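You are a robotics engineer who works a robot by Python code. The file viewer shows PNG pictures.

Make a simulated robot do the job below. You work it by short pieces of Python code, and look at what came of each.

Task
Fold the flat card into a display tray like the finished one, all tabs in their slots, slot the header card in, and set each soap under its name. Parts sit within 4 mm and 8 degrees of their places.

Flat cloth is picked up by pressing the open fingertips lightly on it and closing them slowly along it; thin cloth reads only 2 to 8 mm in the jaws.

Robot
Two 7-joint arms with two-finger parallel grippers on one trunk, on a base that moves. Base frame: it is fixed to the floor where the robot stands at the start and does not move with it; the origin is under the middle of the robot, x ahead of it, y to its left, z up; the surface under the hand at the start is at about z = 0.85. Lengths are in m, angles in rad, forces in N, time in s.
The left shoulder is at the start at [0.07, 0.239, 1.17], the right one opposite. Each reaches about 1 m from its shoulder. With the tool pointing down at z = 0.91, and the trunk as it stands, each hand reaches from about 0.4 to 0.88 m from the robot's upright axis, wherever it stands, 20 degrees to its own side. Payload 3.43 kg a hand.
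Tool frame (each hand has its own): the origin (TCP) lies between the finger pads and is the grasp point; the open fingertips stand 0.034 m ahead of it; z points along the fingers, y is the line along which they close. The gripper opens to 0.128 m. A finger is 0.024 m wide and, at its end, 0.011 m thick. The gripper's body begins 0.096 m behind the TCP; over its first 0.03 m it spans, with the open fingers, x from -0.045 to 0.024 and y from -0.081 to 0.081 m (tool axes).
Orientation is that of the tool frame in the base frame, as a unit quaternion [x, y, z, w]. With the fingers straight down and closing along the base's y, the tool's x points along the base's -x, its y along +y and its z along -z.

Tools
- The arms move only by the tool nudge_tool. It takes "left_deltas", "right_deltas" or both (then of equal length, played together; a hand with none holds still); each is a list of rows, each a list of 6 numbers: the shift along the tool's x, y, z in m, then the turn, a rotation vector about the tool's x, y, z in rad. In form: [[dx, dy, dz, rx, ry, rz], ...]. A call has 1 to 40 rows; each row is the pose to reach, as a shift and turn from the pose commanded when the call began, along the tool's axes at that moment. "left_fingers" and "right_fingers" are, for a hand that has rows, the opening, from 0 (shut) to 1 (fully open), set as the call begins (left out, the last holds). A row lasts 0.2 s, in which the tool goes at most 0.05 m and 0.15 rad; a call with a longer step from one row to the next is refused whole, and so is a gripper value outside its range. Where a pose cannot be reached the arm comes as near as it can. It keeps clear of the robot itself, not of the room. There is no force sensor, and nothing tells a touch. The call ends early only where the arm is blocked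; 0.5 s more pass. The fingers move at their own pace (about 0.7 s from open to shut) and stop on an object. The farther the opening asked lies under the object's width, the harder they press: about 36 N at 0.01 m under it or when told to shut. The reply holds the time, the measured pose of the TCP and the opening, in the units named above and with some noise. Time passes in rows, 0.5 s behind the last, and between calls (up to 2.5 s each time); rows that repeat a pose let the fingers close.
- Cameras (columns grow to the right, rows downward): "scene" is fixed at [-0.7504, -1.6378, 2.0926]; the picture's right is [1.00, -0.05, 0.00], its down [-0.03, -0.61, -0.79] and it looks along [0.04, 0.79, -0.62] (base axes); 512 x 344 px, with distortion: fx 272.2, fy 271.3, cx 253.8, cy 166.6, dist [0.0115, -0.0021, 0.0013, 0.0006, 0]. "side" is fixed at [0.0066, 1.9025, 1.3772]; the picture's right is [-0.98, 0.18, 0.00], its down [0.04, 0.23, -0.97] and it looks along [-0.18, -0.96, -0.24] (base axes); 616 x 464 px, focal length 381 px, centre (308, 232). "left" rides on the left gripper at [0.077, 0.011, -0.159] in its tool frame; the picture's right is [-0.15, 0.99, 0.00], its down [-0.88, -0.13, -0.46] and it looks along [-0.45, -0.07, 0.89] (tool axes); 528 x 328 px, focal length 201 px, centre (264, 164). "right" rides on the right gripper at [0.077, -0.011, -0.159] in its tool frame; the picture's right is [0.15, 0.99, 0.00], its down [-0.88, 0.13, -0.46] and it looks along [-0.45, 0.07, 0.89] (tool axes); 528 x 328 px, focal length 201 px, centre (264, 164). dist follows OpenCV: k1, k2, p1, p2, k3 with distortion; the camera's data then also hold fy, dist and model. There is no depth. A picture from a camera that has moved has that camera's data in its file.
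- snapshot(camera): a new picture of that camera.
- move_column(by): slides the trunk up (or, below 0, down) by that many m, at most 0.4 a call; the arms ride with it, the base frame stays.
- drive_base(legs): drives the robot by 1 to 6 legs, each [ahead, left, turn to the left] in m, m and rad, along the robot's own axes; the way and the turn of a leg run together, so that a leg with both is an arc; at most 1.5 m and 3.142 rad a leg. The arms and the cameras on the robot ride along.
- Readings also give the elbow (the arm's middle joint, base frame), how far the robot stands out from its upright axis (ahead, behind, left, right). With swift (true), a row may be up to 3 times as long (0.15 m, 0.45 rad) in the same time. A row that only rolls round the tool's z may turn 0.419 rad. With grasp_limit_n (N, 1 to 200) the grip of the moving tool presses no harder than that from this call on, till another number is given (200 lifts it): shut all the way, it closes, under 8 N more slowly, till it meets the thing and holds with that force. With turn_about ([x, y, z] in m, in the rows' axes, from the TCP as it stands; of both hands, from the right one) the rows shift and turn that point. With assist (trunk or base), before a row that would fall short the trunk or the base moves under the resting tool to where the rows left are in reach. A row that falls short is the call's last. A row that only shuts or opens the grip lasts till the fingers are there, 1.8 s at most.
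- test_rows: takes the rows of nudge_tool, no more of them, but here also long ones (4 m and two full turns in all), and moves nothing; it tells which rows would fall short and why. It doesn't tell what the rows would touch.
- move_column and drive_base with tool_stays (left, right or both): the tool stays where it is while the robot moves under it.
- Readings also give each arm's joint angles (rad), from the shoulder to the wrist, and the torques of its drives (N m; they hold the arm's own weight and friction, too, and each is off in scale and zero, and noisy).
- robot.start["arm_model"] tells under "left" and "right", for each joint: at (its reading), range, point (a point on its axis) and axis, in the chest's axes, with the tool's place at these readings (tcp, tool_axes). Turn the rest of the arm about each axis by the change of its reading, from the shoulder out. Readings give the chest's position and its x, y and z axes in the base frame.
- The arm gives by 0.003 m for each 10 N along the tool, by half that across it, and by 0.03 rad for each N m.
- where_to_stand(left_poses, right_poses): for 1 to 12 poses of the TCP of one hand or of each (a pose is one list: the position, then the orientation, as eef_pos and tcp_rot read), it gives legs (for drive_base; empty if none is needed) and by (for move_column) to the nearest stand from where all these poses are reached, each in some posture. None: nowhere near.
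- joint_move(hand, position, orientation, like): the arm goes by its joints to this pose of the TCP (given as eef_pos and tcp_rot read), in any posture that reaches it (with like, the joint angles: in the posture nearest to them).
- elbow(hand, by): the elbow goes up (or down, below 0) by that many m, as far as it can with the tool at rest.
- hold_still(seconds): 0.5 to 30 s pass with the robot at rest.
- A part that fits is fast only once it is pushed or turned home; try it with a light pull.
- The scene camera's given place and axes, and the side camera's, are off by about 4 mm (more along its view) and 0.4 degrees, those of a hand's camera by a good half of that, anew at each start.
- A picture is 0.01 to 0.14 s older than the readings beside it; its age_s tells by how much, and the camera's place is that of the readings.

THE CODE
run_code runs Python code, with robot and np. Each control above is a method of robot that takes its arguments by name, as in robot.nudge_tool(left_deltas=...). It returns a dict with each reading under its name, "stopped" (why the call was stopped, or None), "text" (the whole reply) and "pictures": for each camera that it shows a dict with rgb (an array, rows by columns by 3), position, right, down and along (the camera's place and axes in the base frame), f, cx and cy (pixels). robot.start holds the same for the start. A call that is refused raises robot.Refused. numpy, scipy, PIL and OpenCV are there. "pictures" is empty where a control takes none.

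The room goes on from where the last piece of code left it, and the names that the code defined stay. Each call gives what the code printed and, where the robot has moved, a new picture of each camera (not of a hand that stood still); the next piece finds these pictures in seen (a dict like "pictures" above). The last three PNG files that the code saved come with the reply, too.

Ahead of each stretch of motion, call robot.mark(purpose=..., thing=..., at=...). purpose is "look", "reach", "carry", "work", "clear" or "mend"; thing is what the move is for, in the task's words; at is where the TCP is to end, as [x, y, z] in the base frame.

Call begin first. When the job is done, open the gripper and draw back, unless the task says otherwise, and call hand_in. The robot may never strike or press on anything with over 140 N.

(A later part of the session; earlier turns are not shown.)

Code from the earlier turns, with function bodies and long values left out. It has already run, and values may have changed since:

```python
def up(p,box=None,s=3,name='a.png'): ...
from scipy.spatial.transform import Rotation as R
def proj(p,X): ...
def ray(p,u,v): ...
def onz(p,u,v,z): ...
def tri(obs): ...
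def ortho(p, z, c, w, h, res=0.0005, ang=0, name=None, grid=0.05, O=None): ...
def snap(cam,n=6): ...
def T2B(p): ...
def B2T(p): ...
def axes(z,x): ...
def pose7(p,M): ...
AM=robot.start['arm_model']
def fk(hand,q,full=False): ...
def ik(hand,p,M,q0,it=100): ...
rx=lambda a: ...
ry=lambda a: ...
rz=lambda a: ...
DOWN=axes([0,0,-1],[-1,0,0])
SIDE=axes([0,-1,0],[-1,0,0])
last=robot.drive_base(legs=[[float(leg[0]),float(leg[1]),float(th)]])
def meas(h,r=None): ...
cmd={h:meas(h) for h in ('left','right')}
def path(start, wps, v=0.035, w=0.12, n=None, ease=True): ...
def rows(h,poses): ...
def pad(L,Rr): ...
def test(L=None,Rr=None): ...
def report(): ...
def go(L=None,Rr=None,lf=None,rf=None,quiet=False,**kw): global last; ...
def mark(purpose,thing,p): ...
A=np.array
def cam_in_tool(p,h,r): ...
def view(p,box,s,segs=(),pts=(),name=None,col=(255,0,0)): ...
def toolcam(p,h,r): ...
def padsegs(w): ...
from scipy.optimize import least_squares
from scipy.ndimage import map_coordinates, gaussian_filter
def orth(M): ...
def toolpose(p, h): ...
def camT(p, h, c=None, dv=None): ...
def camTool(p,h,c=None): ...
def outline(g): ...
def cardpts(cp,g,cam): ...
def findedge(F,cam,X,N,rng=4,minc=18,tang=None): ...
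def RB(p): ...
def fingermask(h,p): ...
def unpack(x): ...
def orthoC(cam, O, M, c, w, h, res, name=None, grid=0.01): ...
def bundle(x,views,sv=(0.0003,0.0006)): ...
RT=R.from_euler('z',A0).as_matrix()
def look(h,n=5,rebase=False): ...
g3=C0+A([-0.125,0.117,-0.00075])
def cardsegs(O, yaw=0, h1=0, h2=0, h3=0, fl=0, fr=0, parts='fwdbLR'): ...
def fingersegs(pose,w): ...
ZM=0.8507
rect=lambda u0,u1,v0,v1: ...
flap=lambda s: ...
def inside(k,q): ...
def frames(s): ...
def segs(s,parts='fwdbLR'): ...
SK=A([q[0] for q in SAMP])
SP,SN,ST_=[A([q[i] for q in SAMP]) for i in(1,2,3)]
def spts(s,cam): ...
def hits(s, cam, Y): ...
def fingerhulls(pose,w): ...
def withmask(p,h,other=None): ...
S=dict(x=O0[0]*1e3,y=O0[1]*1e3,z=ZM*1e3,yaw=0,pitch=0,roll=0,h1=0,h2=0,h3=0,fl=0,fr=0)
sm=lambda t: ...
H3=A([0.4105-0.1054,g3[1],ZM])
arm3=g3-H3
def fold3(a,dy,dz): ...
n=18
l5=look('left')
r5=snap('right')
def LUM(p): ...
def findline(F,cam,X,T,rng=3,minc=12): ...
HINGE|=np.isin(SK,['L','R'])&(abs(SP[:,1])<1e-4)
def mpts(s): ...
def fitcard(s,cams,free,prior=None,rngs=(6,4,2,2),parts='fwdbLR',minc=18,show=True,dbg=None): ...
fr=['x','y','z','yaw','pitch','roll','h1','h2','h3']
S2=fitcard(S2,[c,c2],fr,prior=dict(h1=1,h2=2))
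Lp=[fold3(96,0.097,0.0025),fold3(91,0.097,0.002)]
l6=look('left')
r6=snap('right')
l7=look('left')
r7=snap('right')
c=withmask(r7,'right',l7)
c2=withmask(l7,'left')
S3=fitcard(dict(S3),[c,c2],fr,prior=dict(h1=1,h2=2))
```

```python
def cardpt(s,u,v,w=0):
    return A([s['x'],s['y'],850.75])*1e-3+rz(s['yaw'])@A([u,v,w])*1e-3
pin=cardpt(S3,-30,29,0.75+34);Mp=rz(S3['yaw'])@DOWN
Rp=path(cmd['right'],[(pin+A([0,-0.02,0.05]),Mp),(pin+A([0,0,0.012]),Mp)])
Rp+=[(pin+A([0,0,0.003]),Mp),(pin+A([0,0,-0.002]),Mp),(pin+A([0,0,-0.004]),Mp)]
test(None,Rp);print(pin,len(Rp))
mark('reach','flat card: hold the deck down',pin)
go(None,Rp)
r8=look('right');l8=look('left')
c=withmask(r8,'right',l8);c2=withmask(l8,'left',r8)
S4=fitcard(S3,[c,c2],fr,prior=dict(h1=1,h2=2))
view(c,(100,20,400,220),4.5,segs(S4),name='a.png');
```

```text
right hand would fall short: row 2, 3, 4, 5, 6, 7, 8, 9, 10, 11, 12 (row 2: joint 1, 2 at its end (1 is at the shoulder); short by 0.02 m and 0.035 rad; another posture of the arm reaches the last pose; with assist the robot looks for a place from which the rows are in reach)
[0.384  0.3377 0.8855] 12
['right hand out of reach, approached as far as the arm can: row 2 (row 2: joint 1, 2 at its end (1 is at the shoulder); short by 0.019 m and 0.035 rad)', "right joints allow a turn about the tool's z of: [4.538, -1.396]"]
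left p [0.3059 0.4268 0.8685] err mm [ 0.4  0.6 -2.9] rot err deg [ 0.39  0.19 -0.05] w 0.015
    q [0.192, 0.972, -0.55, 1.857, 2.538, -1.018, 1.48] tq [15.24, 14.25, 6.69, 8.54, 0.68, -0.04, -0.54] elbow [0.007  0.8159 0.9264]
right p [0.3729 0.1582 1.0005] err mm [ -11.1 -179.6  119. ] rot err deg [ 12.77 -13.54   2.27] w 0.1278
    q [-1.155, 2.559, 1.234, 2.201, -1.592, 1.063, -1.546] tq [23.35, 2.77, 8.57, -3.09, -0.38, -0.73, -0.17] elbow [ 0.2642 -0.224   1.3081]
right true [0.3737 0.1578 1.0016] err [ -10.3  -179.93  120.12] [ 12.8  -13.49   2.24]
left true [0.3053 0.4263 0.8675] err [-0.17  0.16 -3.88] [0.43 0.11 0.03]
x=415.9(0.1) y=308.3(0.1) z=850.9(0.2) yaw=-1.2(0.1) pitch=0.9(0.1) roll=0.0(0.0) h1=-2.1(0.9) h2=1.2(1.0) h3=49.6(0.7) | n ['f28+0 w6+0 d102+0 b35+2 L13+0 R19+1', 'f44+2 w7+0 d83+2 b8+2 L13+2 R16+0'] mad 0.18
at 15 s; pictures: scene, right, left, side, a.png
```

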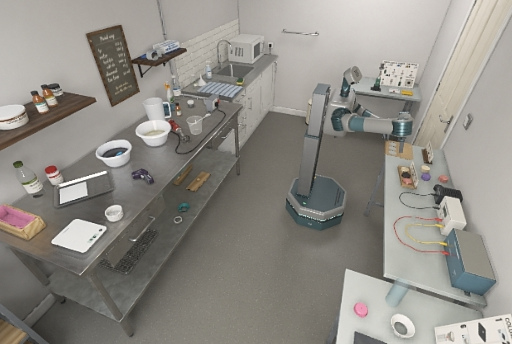

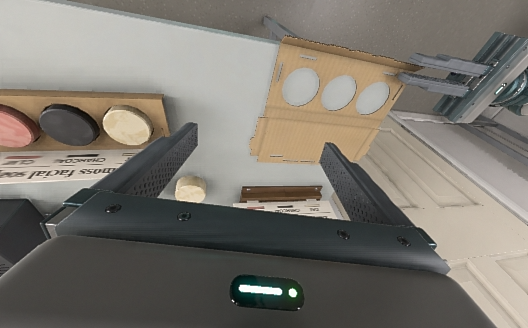

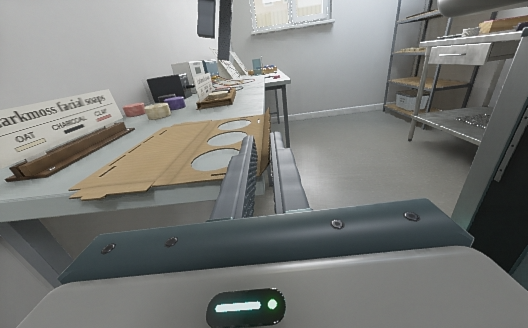

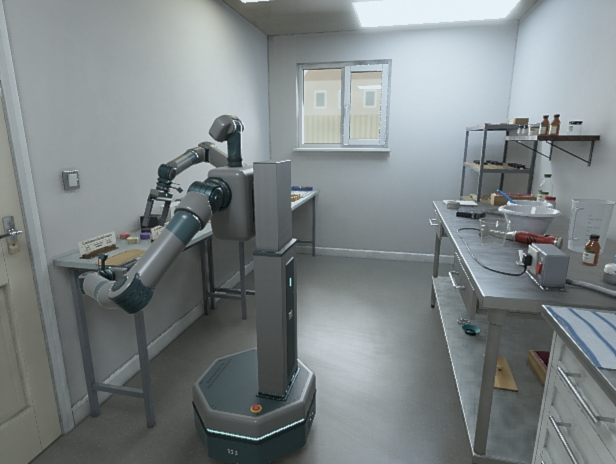

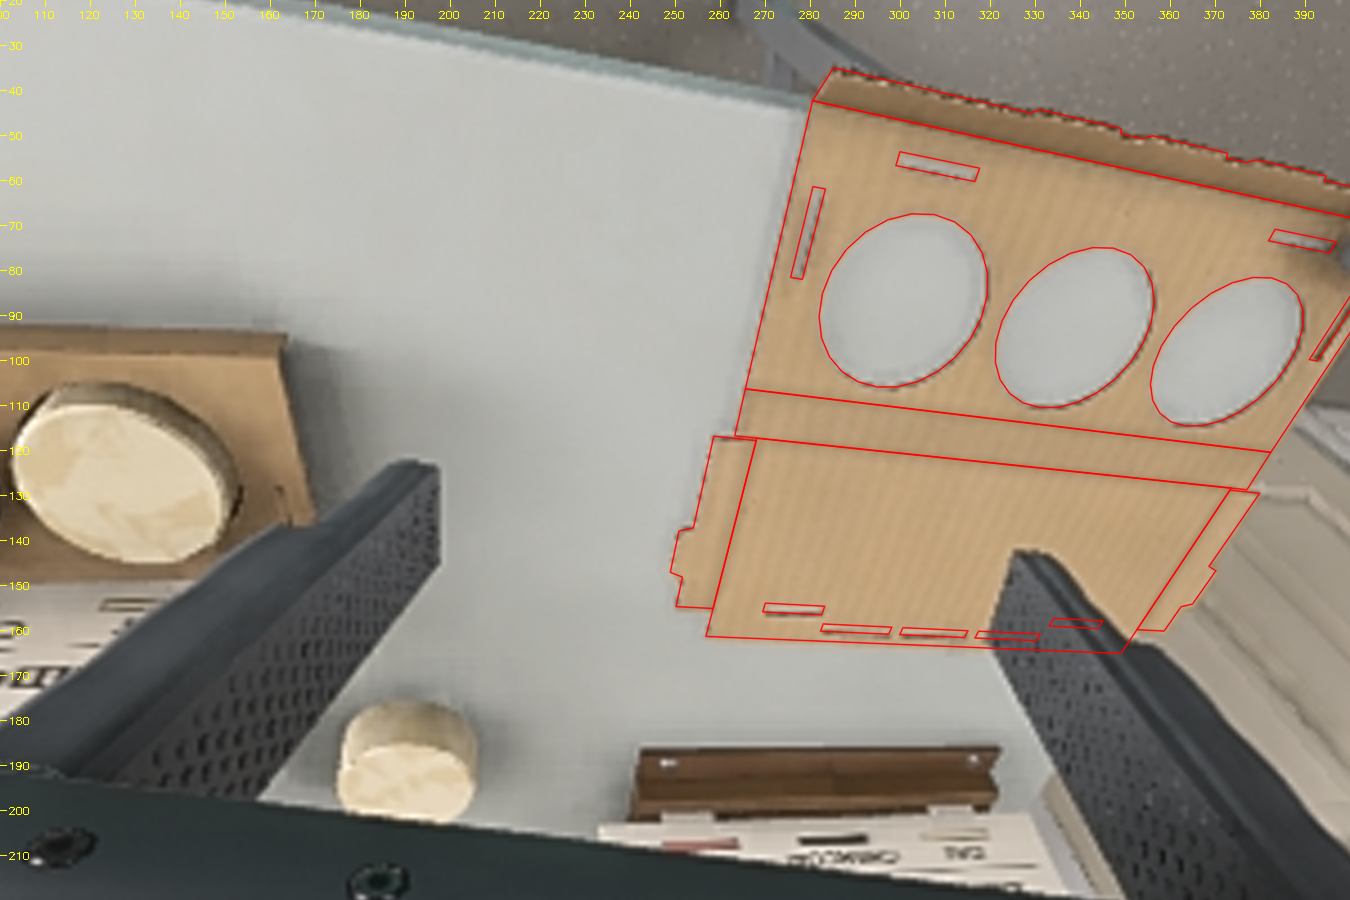

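```python
cmd['right']=toolpose(r8,'right')
def chest(r=None):
    r=r or last;return B2T(r['chest position']),RT.T@orth(A(r['chest axes']).T)
def fkT(h,q):
    c0_,Cm=chest();p,M,pts,_=fk(h,q,True);return c0_+Cm@p,Cm@M,pts@Cm.T+c0_
def ikT(h,p,M,q0):
    c0_,Cm=chest();return ik(h,Cm.T@(p-c0_),Cm.T@M,q0)
q0=A(last['right_joint angles']);print(fkT('right',q0)[0],cmd['right'][0])
rng_=np.random.default_rng(0);rg=A(AM['right']['range'])
hov=pin+A([0,-0.10,0.135]);Mh=Mp
sols=[]
for i in range(150):
    q,e=ikT('right',hov,Mh,rng_.uniform(rg[:,0],rg[:,1]))
    if e<1e-3: sols.append(q)
def sweep(h,q0,q1):
    out=[]
    for t in np.linspace(0,1,21):
        p,M,pts=fkT(h,q0+(q1-q0)*t);H=np.vstack(fingerhulls((p,M),0.128));out.append(np.r_[p,H[:,2].min(),H[:,1].max(),H[:,0].max(),pts[3],M[2,2]])
    return A(out)
sols.sort(key=lambda q:(np.sign(q[5]),q[0]))
for q in sols[::3]:
    sw=sweep('right',q0,q);print(np.round(q,2),'elbow',np.round(sw[-1,6:9],2),'minz %.3f'%sw[:,3].min(),'mid',np.round(sw[10,:3],2))
```

```text
[0.3686 0.1579 1.0023] [0.3737 0.1578 1.0016]
[ 1.43  0.21 -1.15  1.8   1.52 -1.98  1.56] elbow [ 0.34 -0.07  1.12] minz 0.910 mid [ 0.5  -0.33  1.22]
[ 1.43  0.21 -1.15  1.8   1.53 -1.98  1.56] elbow [ 0.34 -0.07  1.12] minz 0.910 mid [ 0.5  -0.33  1.22]
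[ 1.43  0.21 -1.15  1.8   1.53 -1.98  1.56] elbow [ 0.34 -0.07  1.12] minz 0.910 mid [ 0.5  -0.33  1.22]
[ 1.43  0.21 -1.15  1.8   1.53 -1.98  1.56] elbow [ 0.34 -0.07  1.12] minz 0.910 mid [ 0.5  -0.33  1.22]
[ 1.91  0.27 -1.77  1.8   1.87 -1.4   1.49] elbow [ 0.32 -0.09  1.3 ] minz 0.951 mid [ 0.51 -0.24  1.19]
[ 2.13  0.19 -2.06  1.8   2.08 -1.13  1.37] elbow [ 0.29 -0.06  1.38] minz 0.951 mid [ 0.51 -0.19  1.18]
[ 1.43  0.21 -1.15  1.8  -1.62  1.98 -1.58] elbow [ 0.34 -0.07  1.12] minz 0.839 mid [ 0.33 -0.28  0.95]
[ 1.43  0.21 -1.15  1.8  -1.62  1.98 -1.58] elbow [ 0.34 -0.07  1.12] minz 0.839 mid [ 0.33 -0.28  0.95]
[ 1.43  0.21 -1.15  1.8  -1.62  1.98 -1.58] elbow [ 0.34 -0.07  1.12] minz 0.839 mid [ 0.33 -0.28  0.95]
[ 1.45  0.22 -1.18  1.8  -1.6   1.95 -1.58] elbow [ 0.34 -0.07  1.13] minz 0.840 mid [ 0.33 -0.28  0.95]
[ 1.62  0.27 -1.4   1.8  -1.48  1.74 -1.58] elbow [ 0.34 -0.09  1.2 ] minz 0.854 mid [ 0.34 -0.26  0.96]
[ 2.    0.25 -1.88  1.8  -1.2   1.3  -1.69] elbow [ 0.31 -0.08  1.34] minz 0.878 mid [ 0.37 -0.2   0.96]
[ 2.31  0.07 -2.31  1.8  -0.81  0.92 -1.95] elbow [ 0.25 -0.01  1.44] minz 0.896 mid [ 0.39 -0.1   0.97]
[ 2.46 -0.1  -2.54  1.8  -0.44  0.76 -2.26] elbow [0.21 0.05 1.48] minz 0.906 mid [ 0.38 -0.04  0.98]
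at 15 s; pictures: none, as the robot has not moved
```

```python
_go=go
def reachable(L=None,Rr=None):
    L,Rr=pad(L,Rr);kw={}
    if L: kw['left_deltas']=rows('left',L)
    if Rr: kw['right_deltas']=rows('right',Rr)
    t=robot.test_rows(**kw)['text']
    if not t.startswith('every row is in reach'): raise RuntimeError(t)
def go(L=None,Rr=None,**kw):
    reachable(L,Rr);return _go(L,Rr,**kw)
hov=A([0.384,0.20,1.12])
q,e=ikT('right',hov,Mp,[1.91,0.27,-1.77,1.8,1.87,-1.4,1.49]);print(q,e,fkT('right',q)[2][3])
mark('mend','right arm posture',hov)
go(None,path(cmd['right'],[(A([0.38,0.09,1.13]),ry(-8)@rx(8)@DOWN)]),quiet=True)
p7=pose7(hov,Mp)
try:
    last=robot.joint_move(hand='right',position=[float(v) for v in p7[:3]],orientation=[float(v) for v in p7[3:]],like=[float(v) for v in q])
    print(last['text']);cmd['right']=(hov,Mp);report()
except robot.Refused as ex: print('refused',ex)
r9=look('right')
```

```text
[ 2.0409  0.3501 -1.6869  1.7687  2.0141 -1.5357  1.3962] 1.3716023160094758e-05 [ 0.2891 -0.1247  1.3537]
["right joints allow a turn about the tool's z of: [5.061, -1.047]"]
refused it found no way there; nothing moved
right true [0.3819 0.0889 1.1297] err [ 1.88 -1.06 -0.34] [0.34 0.12 0.35]
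at 16 s; pictures: scene, right, side
```

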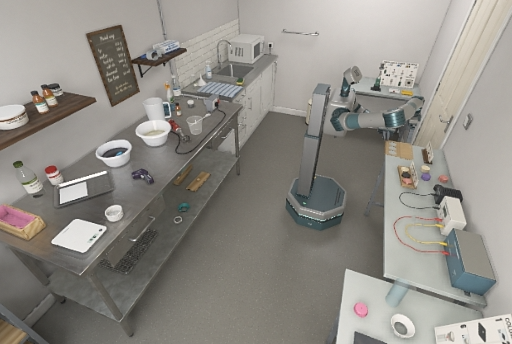

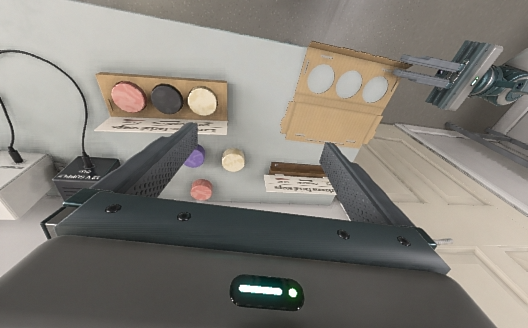

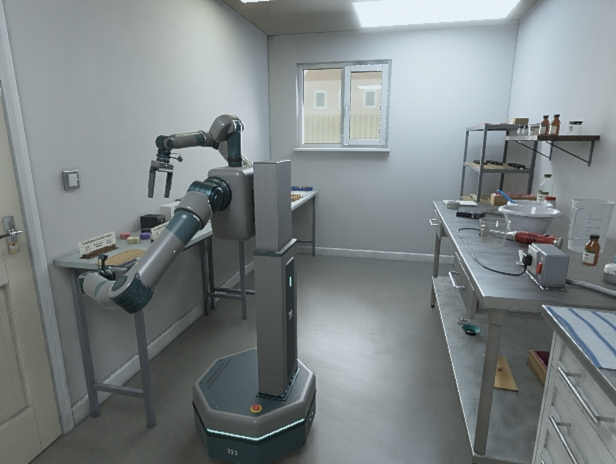

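```python
q0=A(last['right_joint angles']);print(q0)
from scipy.optimize import minimize
def dev(qa,qb,n=13):
    Ps=[fkT('right',qa+(qb-qa)*t) for t in np.linspace(0,1,n)];Pp=A([p[0] for p in Ps]);a,b=Pp[0],Pp[-1]
    t=np.clip((Pp-a)@(b-a)/((b-a)@(b-a)+1e-9),0,1);d=np.linalg.norm(Pp-a-t[:,None]*(b-a),axis=1).max()
    low=min(np.vstack(fingerhulls(p[:2],0.128))[:,2].min() for p in Ps)
    return d,min(a[2],b[2])-Pp[:,2].min(),np.linalg.norm(np.diff(Pp,axis=0),axis=1).sum(),low,Pp,Ps
def cost(q):
    d,sk,Ln,low,Pp,Ps=dev(q0,q,9);p,M,_=Ps[-1]
    return 30*max(0,d-0.165)+30*max(0,sk-0.03)+30*max(0,1.02-low)+Ln+np.linalg.norm(p-hov)+0.15*R.from_matrix(M@Mp.T).magnitude()
out=[]
for init in ([2.04,0.35,-1.69,1.77,2.01,-1.53,1.4],[2.0,0.25,-1.88,1.8,-1.2,1.3,-1.69],[2.0,1.0,-1.88,2.1,-1.2,1.3,-1.69],[0.5,1.0,-0.5,2.2,-1.2,1.3,-1.69],[1.2,0.9,-1.0,2.1,1.7,-1.3,1.1]):
    b=[(lo+.1,hi-.1) for lo,hi in rg];b[1]=(-0.3,1.15)
    r=minimize(cost,init,method='SLSQP',bounds=b,options=dict(maxiter=60))
    d,sk,Ln,low,Pp,Ps=dev(q0,r.x);out.append(r.x)
    print(np.round(r.x,2),'cost %.2f dev %.3f sink %.3f len %.2f low %.2f'%(r.fun,d,sk,Ln,low),'end',np.round(Pp[-1],2),'z',np.round(Ps[-1][1][:,2],2),'x',np.round(Ps[-1][1][:,0],2),'mid',np.round(Pp[6],2))
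```

```text
[-0.918  2.463  1.271  2.019 -1.152  1.299 -1.913]
[ 2.2   0.54 -2.42  2.27  1.5   0.25 -0.06] cost 2.01 dev 0.196 sink 0.000 len 0.69 low 1.02 end [0.32 0.26 1.06] z [ 0.07  0.9  -0.43] x [ 0.21 -0.44 -0.87] mid [ 0.3  -0.04  1.22]
[ 2.19 -0.13 -0.32  2.41  0.22  1.91 -0.3 ] cost 1.19 dev 0.165 sink 0.000 len 0.59 low 1.09 end [-0.03 -0.02  1.3 ] z [ 0.21 -0.54 -0.82] x [-0.95 -0.31 -0.04] mid [ 0.12 -0.08  1.27]
[ 0.47  1.15  0.1   2.41 -1.22  1.38 -1.9 ] cost 0.82 dev 0.132 sink 0.000 len 0.42 low 1.02 end [ 0.26 -0.03  1.1 ] z [ 0.3   0.71 -0.64] x [-0.95  0.28 -0.14] mid [ 0.3  -0.15  1.16]
[ 0.74  1.08 -0.86  2.41  0.15 -0.2   2.73] cost 0.69 dev 0.147 sink 0.000 len 0.33 low 1.02 end [0.38 0.11 1.12] z [0.56 0.82 0.14] x [-0.83  0.56  0.05] mid [ 0.34 -0.05  1.17]
[ 0.76 -0.3  -0.3   2.09  0.61  1.91  1.18] cost 1.02 dev 0.119 sink 0.000 len 0.51 low 1.02 end [ 0.2  -0.02  1.19] z [-0.54 -0.83 -0.13] x [-0.76  0.42  0.5 ] mid [ 0.15 -0.12  1.15]
at 16 s; pictures: none, as the robot has not moved
```

```python
def cost(q):
    d,sk,Ln,low,Pp,Ps=dev(q0,q,9);p,M,_=Ps[-1]
    return 30*max(0,d-0.17)+30*max(0,sk-0.03)+30*max(0,1.02-low)+Ln+1.5*np.linalg.norm(p-hov)+0.2*R.from_matrix(M@Mp.T).magnitude()
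b=[(lo+.15,hi-.15) for lo,hi in rg];b[1]=(-0.3,1.1)
best=None
for init in (out[2],[0.9,1.0,-0.5,2.3,-1.3,1.3,-1.9],[1.2,1.0,-0.9,2.3,-1.3,1.3,-1.9]):
    r=minimize(cost,init,method='SLSQP',bounds=b,options=dict(maxiter=80))
    if best is None or r.fun<best.fun: best=r
qv=best.x;d,sk,Ln,low,Pp,Ps=dev(q0,qv);print(np.round(qv,2),d,sk,Ln,low,Pp[-1],Ps[-1][1]);print(np.round(Pp,2))
q=qv.copy()
for p,M in path(Ps[-1][:2],[(pin+A([0,-0.02,0.05]),Mp),(pin,Mp)]):
    q,e=ikT('right',p,M,q);print(np.round(q,2),round(e,4),np.round(fkT('right',q)[2][3],2))
```

```text
[ 0.81  1.08 -0.93  2.36  0.16  0.02 -2.85] 0.15472594691102926 0.0 0.3468923247269634 1.0200002426729065 [0.3552 0.1264 1.1337] [[-0.738   0.5466  0.3957]
 [ 0.182  -0.4035  0.8967]
 [ 0.6498  0.7338  0.1983]]
[[ 0.38  0.09  1.13]
 [ 0.37  0.04  1.14]
 [ 0.35  0.01  1.15]
 [ 0.34 -0.02  1.15]
 [ 0.33 -0.04  1.15]
 [ 0.33 -0.05  1.16]
 [ 0.33 -0.06  1.16]
 [ 0.33 -0.05  1.16]
 [ 0.34 -0.04  1.16]
 [ 0.35 -0.02  1.15]
 [ 0.36  0.02  1.15]
 [ 0.36  0.07  1.14]
 [ 0.36  0.13  1.13]]
[ 0.94  1.1  -1.07  2.35  0.16  0.04 -2.85] 0.0 [ 0.1  -0.38  1.06]
[ 1.1   1.11 -1.24  2.33  0.14  0.06 -2.84] 0.0001 [ 0.11 -0.38  1.08]
[ 1.28  1.11 -1.43  2.31  0.12  0.07 -2.81] 0.0001 [ 0.13 -0.38  1.11]
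[ 1.46  1.09 -1.62  2.29  0.09  0.09 -2.79] 0.0001 [ 0.14 -0.37  1.15]
[ 1.63  1.04 -1.8   2.27  0.06  0.11 -2.75] 0.0 [ 0.16 -0.36  1.18]
[ 1.79  0.98 -1.96  2.25  0.03  0.12 -2.72] 0.0001 [ 0.18 -0.35  1.22]
[ 1.91  0.9  -2.09  2.22  0.01  0.14 -2.69] 0.0 [ 0.19 -0.33  1.25]
[ 2.01  0.81 -2.2   2.19 -0.01  0.16 -2.67] 0.0001 [ 0.21 -0.3   1.29]
[ 2.1   0.71 -2.29  2.16 -0.02  0.18 -2.64] 0.0 [ 0.22 -0.27  1.33]
[ 2.16  0.6  -2.36  2.13 -0.03  0.2  -2.62] 0.0 [ 0.24 -0.23  1.36]
[ 2.21  0.48 -2.42  2.09 -0.04  0.23 -2.59] 0.0 [ 0.24 -0.19  1.39]
[ 2.26  0.36 -2.46  2.05 -0.05  0.26 -2.57] 0.0 [ 0.25 -0.14  1.41]
[ 2.29  0.24 -2.5   2.01 -0.06  0.29 -2.55] 0.0 [ 0.25 -0.09  1.43]
[ 2.32  0.13 -2.54  1.96 -0.07  0.33 -2.52] 0.0 [ 0.25 -0.04  1.44]
[ 2.32  0.04 -2.54  1.92 -0.18  0.38 -2.4 ] 0.0005 [ 0.25 -0.01  1.45]
[ 2.32 -0.05 -2.54  1.86 -0.26  0.44 -2.31] 0.0002 [0.25 0.03 1.44]
[ 2.32 -0.13 -2.54  1.81 -0.33  0.5  -2.25] 0.0002 [0.25 0.07 1.44]
[ 2.31 -0.2  -2.54  1.75 -0.38  0.57 -2.2 ] 0.0002 [0.25 0.1  1.43]
[ 2.3  -0.27 -2.54  1.7  -0.43  0.63 -2.17] 0.0002 [0.24 0.12 1.42]
[ 2.27 -0.31 -2.54  1.66 -0.47  0.65 -2.13] 0.0002 [0.25 0.14 1.41]
[ 2.22 -0.33 -2.54  1.64 -0.51  0.64 -2.09] 0.0002 [0.26 0.15 1.39]
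[ 2.18 -0.34 -2.54  1.62 -0.55  0.63 -2.05] 0.0002 [0.26 0.15 1.38]
at 16 s; pictures: none, as the robot has not moved
```

```python
b[6]=(-2.4,0);b[5]=(0.55,1.8);best=None
for init in (out[2],[0.9,1.0,-0.5,2.3,-1.0,1.0,-1.9],[1.2,1.0,-0.9,2.3,-1.0,0.9,-1.9]):
    r=minimize(cost,init,method='SLSQP',bounds=b,options=dict(maxiter=80))
    if best is None or r.fun<best.fun: best=r
qv=best.x;d,sk,Ln,low,Pp,Ps=dev(q0,qv);print(np.round(qv,2),d,sk,Ln,low,Pp[-1],Ps[-1][1]);print(np.round(Pp[::2],2))
assert d<0.19 and low>1.0
pv,Mv=Ps[-1][:2];p7=pose7(pv,Mv)
mark('mend','right arm posture',pv)
try:
    last=robot.joint_move(hand='right',position=[float(v) for v in p7[:3]],orientation=[float(v) for v in p7[3:]],like=[float(v) for v in qv])
    cmd['right']=(pv,Mv);print(last['stopped']);report();r9=look('right')
    Rp=path(cmd['right'],[(pin+A([0,-0.03,0.06]),rx(8)@Mp),(pin+A([0,0,0.012]),Mp)])
    test(None,Rp)
except robot.Refused as ex: print('refused',ex)
```

```text
[ 0.2   1.1  -0.06  2.36 -0.92  0.55 -2.4 ] 0.12365512242612026 0.023515528114994577 0.3277219760196299 1.0272585866762531 [0.31   0.0317 1.1339] [[-0.9332 -0.0692  0.3526]
 [ 0.3554 -0.0316  0.9342]
 [-0.0535  0.9971  0.0541]]
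[[ 0.38  0.09  1.13]
 [ 0.37  0.    1.14]
 [ 0.36 -0.06  1.14]
 [ 0.34 -0.09  1.13]
 [ 0.33 -0.08  1.11]
 [ 0.32 -0.03  1.11]
 [ 0.31  0.03  1.13]]
None
left p [0.3061 0.4261 0.8683] err mm [ 0.7 -0.  -3.1] rot err deg [ 0.46  0.15 -0.09] w 0.015
    q [0.192, 0.969, -0.552, 1.85, 2.538, -1.021, 1.478] tq [14.48, 14.25, 6.8, 8.43, 0.67, 0.07, -0.58] elbow [0.0086 0.8127 0.926 ]
right p [0.3107 0.0305 1.1332] err mm [ 0.7 -1.2 -0.7] rot err deg [-0.1   0.28  0.03] w 0.1278
    q [-0.527, 1.965, 0.117, 2.377, -2.089, -0.651, -1.248] tq [12.68, 17.42, 7.29, -0.67, 0.15, -1.49, -0.12] elbow [ 0.0311 -0.4018  1.3024]
right true [0.3104 0.0324 1.1329] err [ 0.32  0.64 -0.93] [-0.09  0.24 -0.02]
right hand would fall short: row 11, 12, 13, 14, 15, 16, 17, 18 (row 11: joint 1, 2 at its end (1 is at the shoulder); short by 0.007 m and 0.035 rad; another posture of the arm reaches the last pose; with assist the robot looks for a place from which the rows are in reach)
at 20 s; pictures: scene, right, side
```

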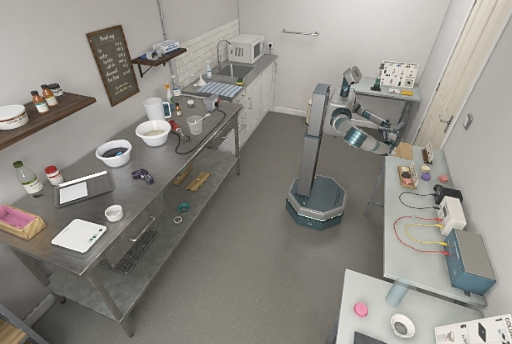

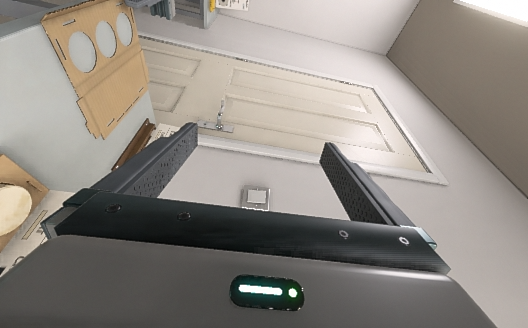

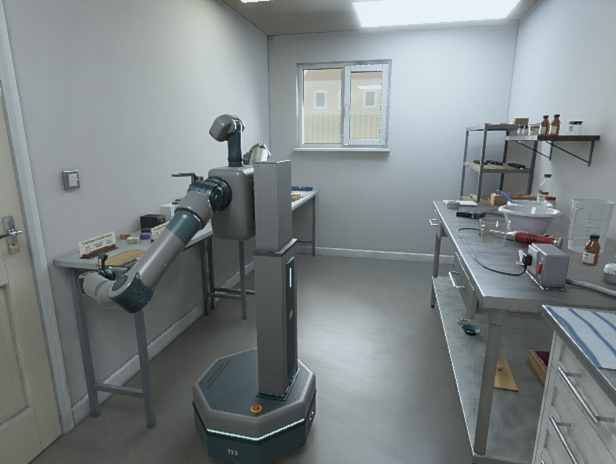

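```python
q0=A(last['right_joint angles'])
for tilt in (0,20,40):
  for y in (0.22,0.30):
    hov=A([0.384,y,1.06]);Mh=rx(tilt)@Mp;sols=[]
    for i in range(60):
        q,e=ikT('right',hov,Mh,rng_.uniform(rg[:,0],rg[:,1]))
        if e<1e-3: sols.append(q)
    sols.sort(key=lambda q:(np.sign(q[5]),q[0]))
    print(tilt,y,len(sols),'bad-branch',sum(q[1]>1.57 for q in sols))
    ds=[dev(q0,q)[:4] for q in sols];o=np.argsort([d[0]+2*max(0,d[1]-0.04) for d in ds])
    for i in o[:3]: print('   ',np.round(sols[i],2),np.round(ds[i],3))
```

```text
0 0.22 16 bad-branch 0
    [ 2.35  0.13 -2.27  1.8  -0.79  1.   -1.99] [0.183 0.039 0.73  0.945]
    [ 1.91  0.31 -1.68  1.8  -1.25  1.5  -1.67] [0.212 0.063 0.641 0.915]
    [ 1.67  0.3  -1.35  1.8  -1.42  1.79 -1.6 ] [0.231 0.088 0.653 0.89 ]
0 0.3 11 bad-branch 0
    [ 2.4  -0.1  -2.33  1.66 -0.57  0.95 -2.08] [0.201 0.038 0.841 0.931]
    [ 2.35 -0.06 -2.26  1.66 -0.67  1.   -2.  ] [0.203 0.034 0.818 0.932]
    [ 1.65  0.11 -1.33  1.66 -1.47  1.81 -1.57] [0.256 0.103 0.772 0.876]
20 0.22 23 bad-branch 0
    [ 2.47  0.16 -2.54  1.92 -0.26  0.59 -2.53] [0.168 0.034 0.732 0.946]
    [ 2.23  0.39 -2.15  1.92 -0.89  0.82 -1.99] [0.171 0.013 0.609 0.966]
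    [ 2.19  0.41 -2.09  1.92 -0.95  0.86 -1.94] [0.172 0.011 0.598 0.967]
20 0.3 14 bad-branch 0
    [ 2.1   0.26 -1.96  1.81 -1.01  0.91 -1.8 ] [0.187 0.011 0.675 0.961]
    [ 1.77  0.32 -1.52  1.81 -1.33  1.28 -1.63] [0.207 0.039 0.671 0.94 ]
    [ 1.68  0.31 -1.41  1.81 -1.4   1.39 -1.61] [0.213 0.049 0.679 0.93 ]
40 0.22 29 bad-branch 5
    [-1.12  2.52  1.16  2.   -0.95  0.66 -2.06] [0.103 0.003 0.315 0.981]
    [ 2.15  0.56 -2.16  2.   -0.75  0.55 -2.23] [0.166 0.003 0.553 0.971]
    [ 2.17  0.55 -2.19  2.   -0.7   0.53 -2.27] [0.166 0.004 0.558 0.97 ]
40 0.3 20 bad-branch 0
    [ 2.37  0.17 -2.49  1.93 -2.83 -0.37  0.08] [0.09  0.    0.625 0.978]
    [ 2.37  0.17 -2.49  1.93 -2.83 -0.37  0.08] [0.09  0.    0.625 0.978]
    [ 1.84  0.48 -1.73  1.93 -1.21  0.77 -1.78] [0.174 0.001 0.615 0.97 ]
at 20 s; pictures: none, as the robot has not moved
```

```python
hov=A([0.384,0.26,1.06]);Mh=rx(25)@Mp
q,e=ikT('right',hov,Mh,[2.1,0.37,-1.98,1.87,-1.0,0.85,-1.85]);print(q,e,dev(q0,q)[:4])
p7=pose7(hov,Mh);mark('mend','right arm posture',hov)
try:
    last=robot.joint_move(hand='right',position=[float(v) for v in p7[:3]],orientation=[float(v) for v in p7[3:]],like=[float(v) for v in q])
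    cmd['right']=(hov,Mh);print(last['stopped']);report();r9=look('right')
    Rp=path(cmd['right'],[(pin+A([0,-0.01,0.05]),rx(3)@Mp),(pin+A([0,0,0.012]),Mp)])
    test(None,Rp)
except robot.Refused as ex: print('refused',ex)
```

```text
[ 2.0963  0.3979 -1.9818  1.8991 -1.0133  0.8382 -1.8686] 3.537829601976087e-06 (np.float64(0.17479522203952824), np.float64(0.004227323859208543), np.float64(0.611674165606672), np.float64(0.9679729721471483))
None
left p [0.3062 0.4271 0.8681] err mm [ 0.8  1.  -3.3] rot err deg [ 0.42  0.08 -0.16] w 0.015
    q [0.192, 0.972, -0.55, 1.857, 2.538, -1.018, 1.482] tq [14.17, 14.98, 6.62, 8.33, 0.73, 0.06, -0.61] elbow [0.0046 0.8111 0.9206]
right p [0.3838 0.2608 1.0593] err mm [-0.2  0.8 -0.7] rot err deg [ 0.08  0.02 -0.01] w 0.1278
    q [2.1, 0.405, -1.965, 1.918, -1.028, 0.843, -1.841] tq [25.62, 0.98, 8.92, -4.17, 0.01, -0.79, -0.08] elbow [ 0.2782 -0.1484  1.3633]
right true [0.384  0.2612 1.0593] err [-0.03  1.21 -0.68] [ 0.14  0.09 -0.09]
every row is in reach
at 28 s; pictures: scene, right, side
```

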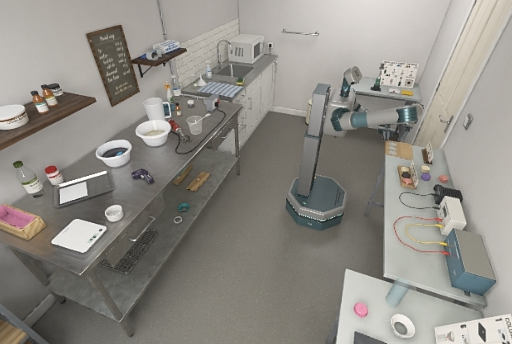

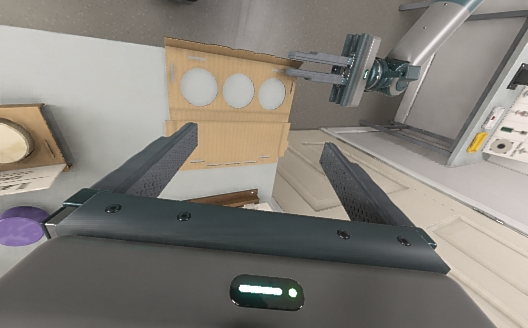

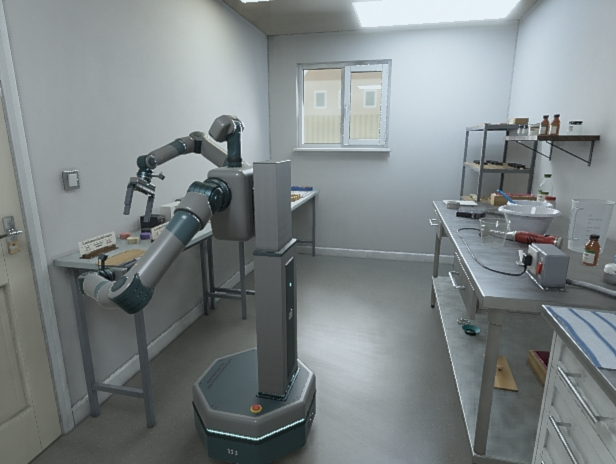

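```python
l9=look('left')
S4=fitcard(S3,[withmask(r9,'right',l9)],['x','y','yaw','h3'])
S4=fitcard(S3,[withmask(l9,'left',r9)],['x','y','yaw','h3'])
Rp=path(cmd['right'],[(pin+A([0,-0.01,0.05]),rx(3)@Mp),(pin+A([0,0,0.012]),Mp)])
Rp+=[(pin+A([0,0,0.003]),Mp),(pin+A([0,0,-0.002]),Mp),(pin+A([0,0,-0.004]),Mp)]
mark('reach','flat card: hold the deck down',pin)
go(None,Rp)
r10=look('right');l10=look('left')
c=withmask(r10,'right',l10);c2=withmask(l10,'left',r10)
S4=fitcard(S3,[c],['x','y','z','yaw','h3']);fitcard(S3,[c2],['x','y','z','yaw','h3'])
view(c,(60,20,420,220),3.8,segs(S4),name='a.png');
```

```text
left true [0.306  0.4271 0.8691] err [ 0.52  0.91 -2.26] [ 0.42  0.07 -0.01]
x=414.7(0.1) y=309.0(0.1) yaw=-1.1(0.1) h3=49.9(0.6) | n ['f42+0 w6+0 d102+0 b35+0 L18+0 R4+0'] mad 0.09
x=417.1(0.2) y=304.8(0.2) yaw=-1.5(0.1) h3=34.6(1.4) | n ['f40+2 w6+0 d84+3 b23+0 L16+2 R16+0'] mad 0.35
["right joints allow a turn about the tool's z of: [2.269, -1.396]"]
left p [0.3057 0.4269 0.8684] err mm [ 0.3  0.8 -3. ] rot err deg [0.42 0.08 0.07] w 0.015
    q [0.192, 0.97, -0.552, 1.857, 2.536, -1.016, 1.48] tq [14.25, 14.34, 6.49, 8.13, 0.74, 0.0, -0.65] elbow [0.0072 0.8175 0.9231]
right p [0.3858 0.337  0.8855] err mm [ 1.8 -0.7  4. ] rot err deg [ 0.02 -0.11  0.14] w 0.1276
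    q [1.95, -0.099, -2.178, 1.635, -1.157, 0.946, -1.649] tq [23.82, 4.15, 5.87, -3.53, -0.18, -0.69, -0.12] elbow [0.3203 0.0559 1.3107]
right true [0.385  0.3375 0.8862] err [ 1.03 -0.2   4.65] [-0.07 -0.12  0.05]
left true [0.307  0.4263 0.8684] err [ 1.59  0.16 -3.  ] [0.36 0.1  0.05]
x=414.4(0.1) y=308.4(0.1) z=850.9(0.1) yaw=-1.1(0.0) h3=50.2(0.5) | n ['f0+0 w3+0 d91+0 b36+0 L5+0 R3+0'] mad 0.14
x=414.6(0.3) y=308.9(0.3) z=852.0(0.1) yaw=-1.5(0.1) h3=50.1(1.2) | n ['f29+2 w3+0 d66+3 b23+1 L17+1 R5+0'] mad 0.14
at 30 s; pictures: scene, right, side, a.png
```

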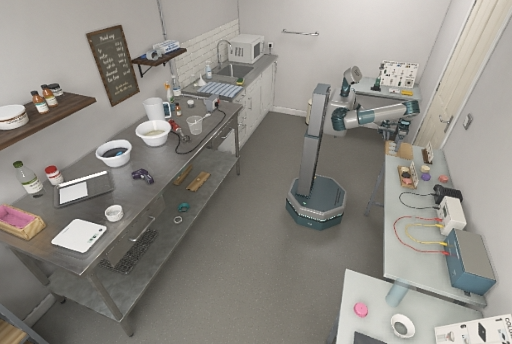

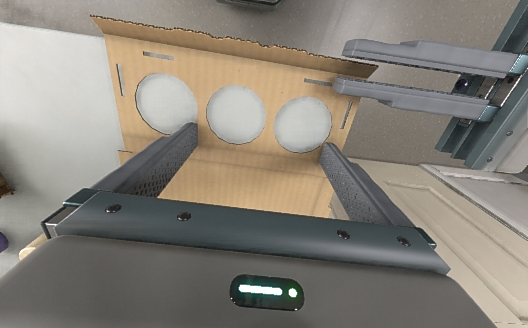

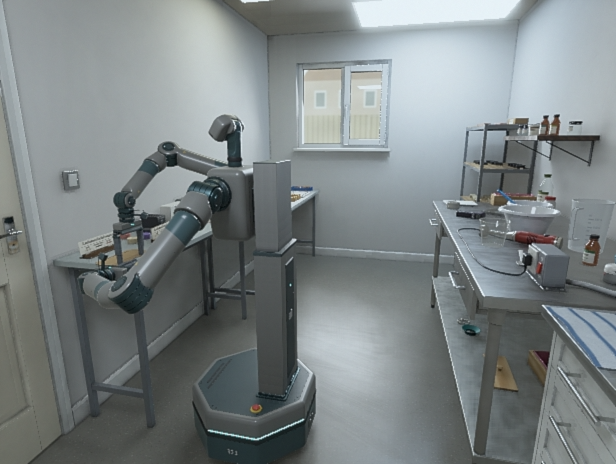

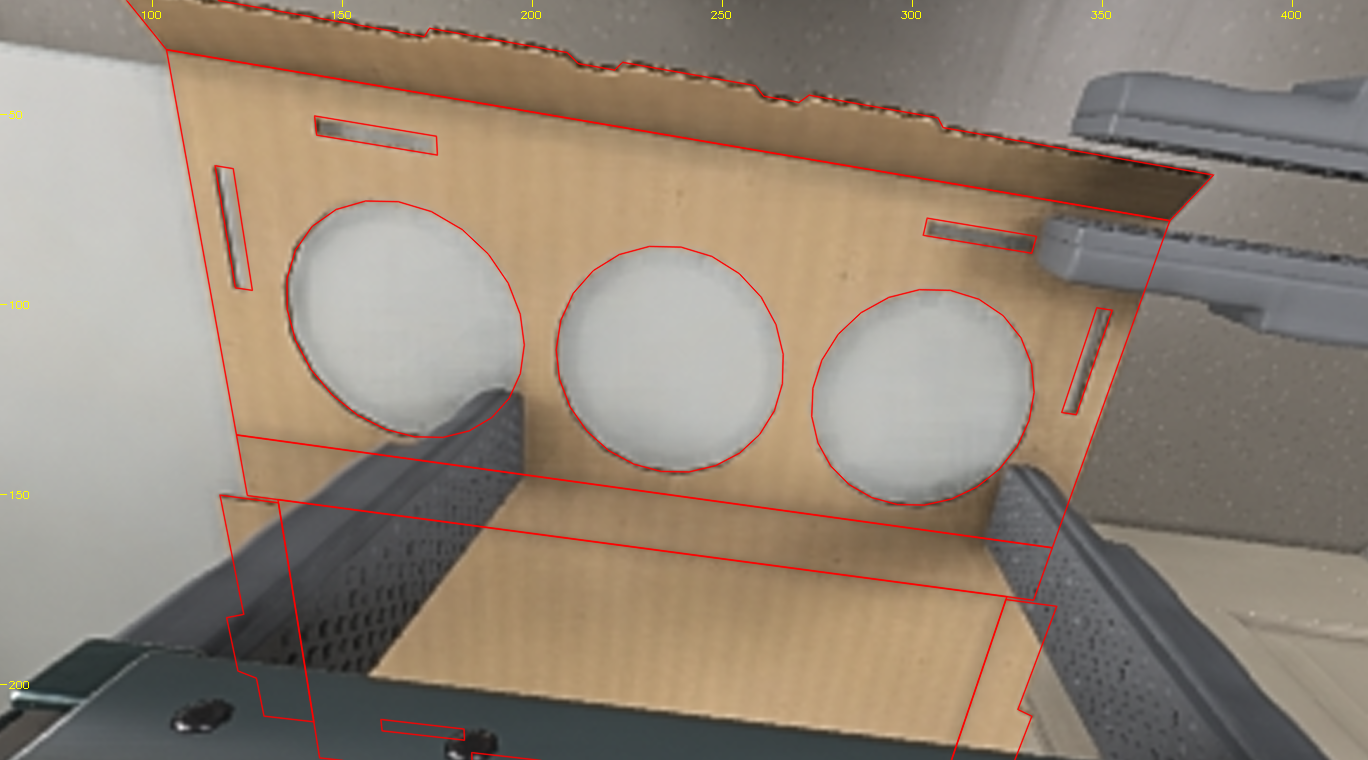

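```python
pL,ML=cmd['left']
rel=lambda px,hb:(pL+A([px+12.4,0,hb-5.5])*1e-3,ML)
Lp=[rel(-10,6.2),rel(-6,8.4),rel(-1,9.6),rel(5,10.2),rel(11,10.3),rel(16,10.3)]
mark('work','flat card: crease the back wall',Lp[-1][0])
go(Lp)
r11=look('right');l11=look('left')
c=withmask(r11,'right',l11);c2=withmask(l11,'left',r11)
for a0 in (130,142,155): S5=fitcard(dict(S4,h3=a0),[c],['x','y','z','yaw','h3'],prior=dict(h3=50))
view(c,(60,20,420,220),3.8,name='a.png');view(c2,(200,90,310,190),10,name='b.png');
```

```text
["left joints allow a turn about the tool's z of: [5.061, -1.745]"]
left p [0.3323 0.4271 0.8729] err mm [-1.5  1.  -3.3] rot err deg [ 0.28  0.17 -0.29] w 0.0154
    q [0.269, 0.935, -0.569, 1.789, 2.524, -1.058, 1.518] tq [18.0, 12.91, 7.06, 5.84, 0.43, 1.05, -0.67] elbow [0.0276 0.8058 0.9197]
right p [0.3858 0.3379 0.8854] err mm [1.8 0.1 3.9] rot err deg [ 0.04 -0.22 -0.  ] w 0.1277
    q [1.948, -0.101, -2.178, 1.632, -1.157, 0.946, -1.649] tq [21.67, 4.11, 4.81, -1.53, 0.1, -0.7, -0.14] elbow [0.3245 0.0586 1.3088]
right true [0.3854 0.3378 0.8873] err [1.43 0.05 5.77] [ 0.06 -0.34 -0.05]
left true [0.3325 0.4273 0.8735] err [-1.32  1.19 -2.66] [ 0.2   0.17 -0.44]
x=421.3(0.1) y=304.4(0.2) z=852.4(0.3) yaw=-4.7(0.1) h3=93.6(0.8) | n ['f0+0 w3+0 d60+0 b16+11 L0+0 R1+0'] mad 0.52
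x=420.6(0.1) y=304.8(0.3) z=852.4(0.4) yaw=-4.3(0.2) h3=96.6(0.8) | n ['f0+0 w1+0 d51+0 b11+10 L0+0 R1+0'] mad 0.48
x=421.5(0.1) y=304.1(0.2) z=852.4(0.4) yaw=-5.0(0.1) h3=91.4(0.7) | n ['f0+0 w4+0 d60+0 b17+13 L1+0 R1+0'] mad 0.54
at 32 s; pictures: scene, left, side, a.png, b.png
```

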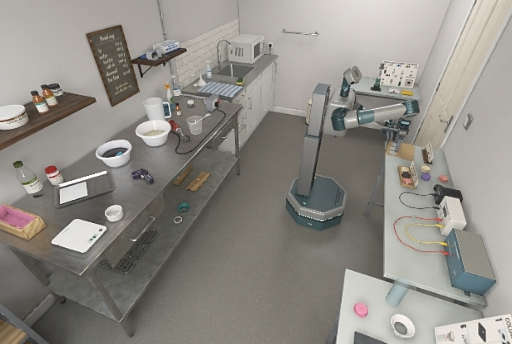

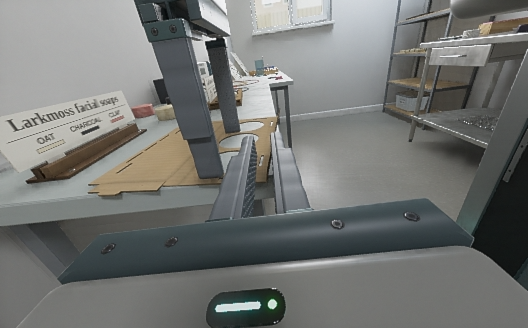

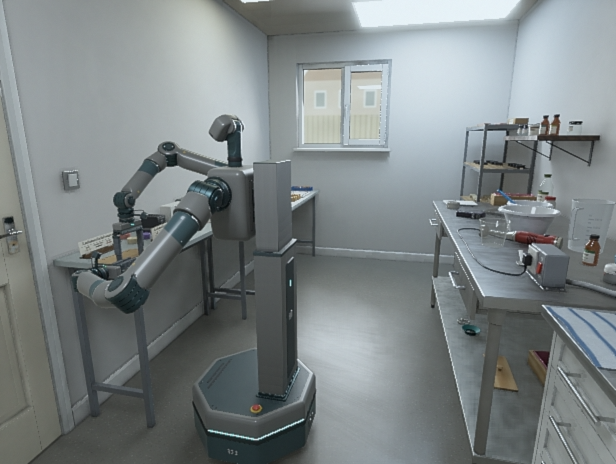

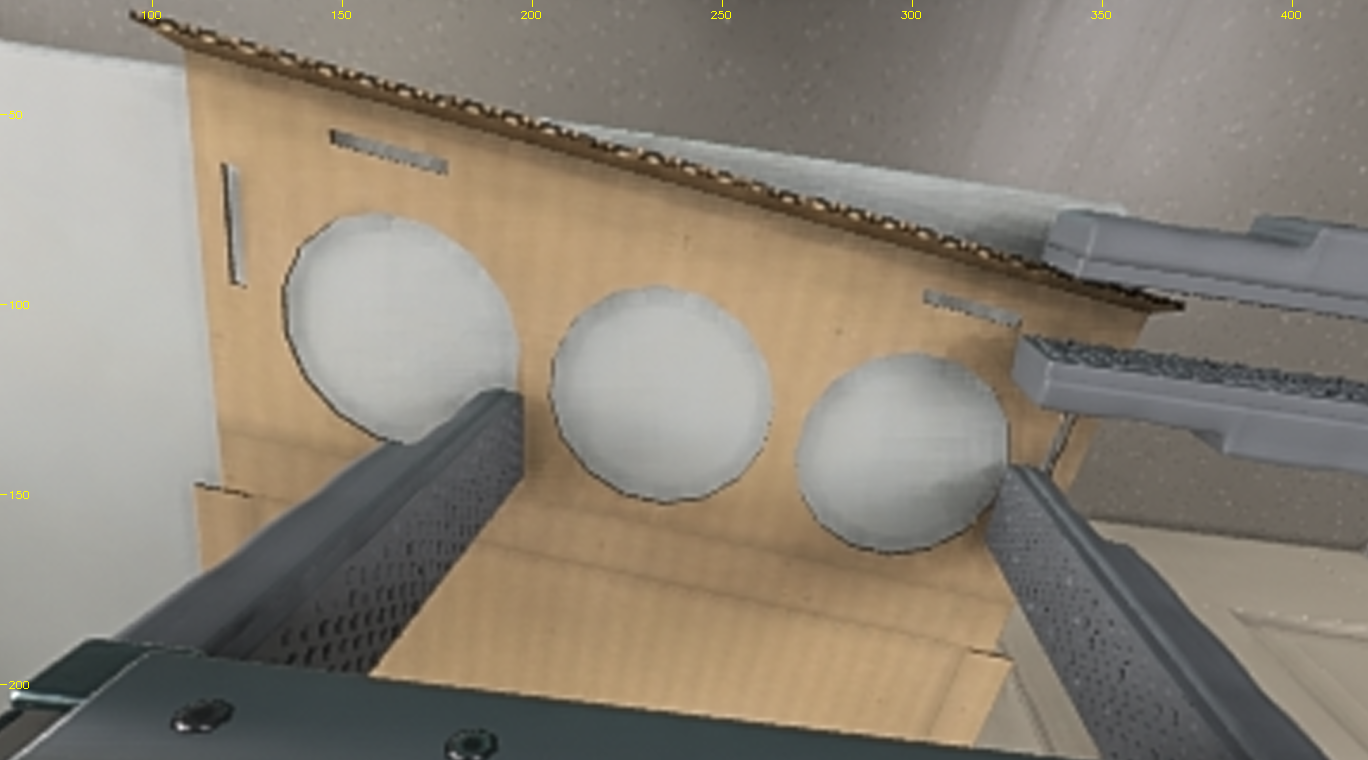

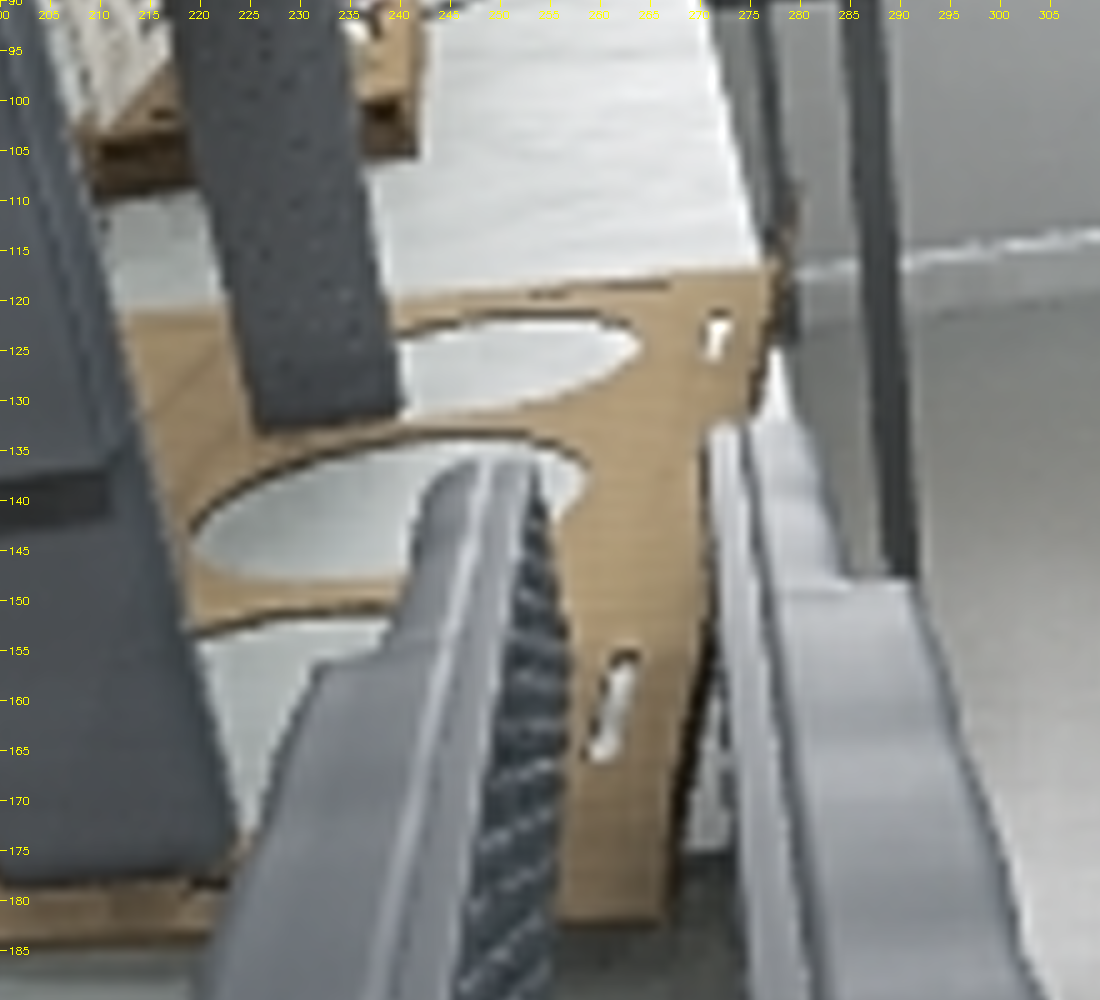

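```python
S5=fitcard(dict(S4,x=424,y=303,yaw=-7,h3=82),[c],['x','y','z','yaw','h3'],prior=dict(h3=50))
fitcard(S5,[c2],['x','y','z','yaw','h3'])
view(c,(60,10,420,220),3.8,segs(S5)+fingersegs(toolpose(l11,'left'),0.0154),name='a.png')
def jac(h,q):
    p,M,pts,axs=fk(h,q,True);return np.vstack([np.cross(axs,p-pts).T,axs.T])
J=jac('left',last['left_joint angles']);dt=A(last['left_joint torques'])-A([14.4,14.5,6.65,8.35,0.68,0.04,-0.59])
print('force by left',np.linalg.lstsq(J[:3].T,dt,rcond=None)[0])
```

```text
x=423.8(0.1) y=302.2(0.1) z=851.9(0.1) yaw=-6.7(0.0) h3=74.3(0.4) | n ['f0+0 w6+0 d80+0 b25+7 L7+2 R4+2'] mad 0.19
x=424.0(0.1) y=303.1(0.3) z=851.9(0.1) yaw=-7.3(0.1) h3=-97.9(1.7) | n ['f29+2 w3+0 d70+2 b20+4 L16+1 R2+0'] mad 0.18
force by left [ 9.6706 -4.4642 -1.124 ]
at 32 s; pictures: a.png
```

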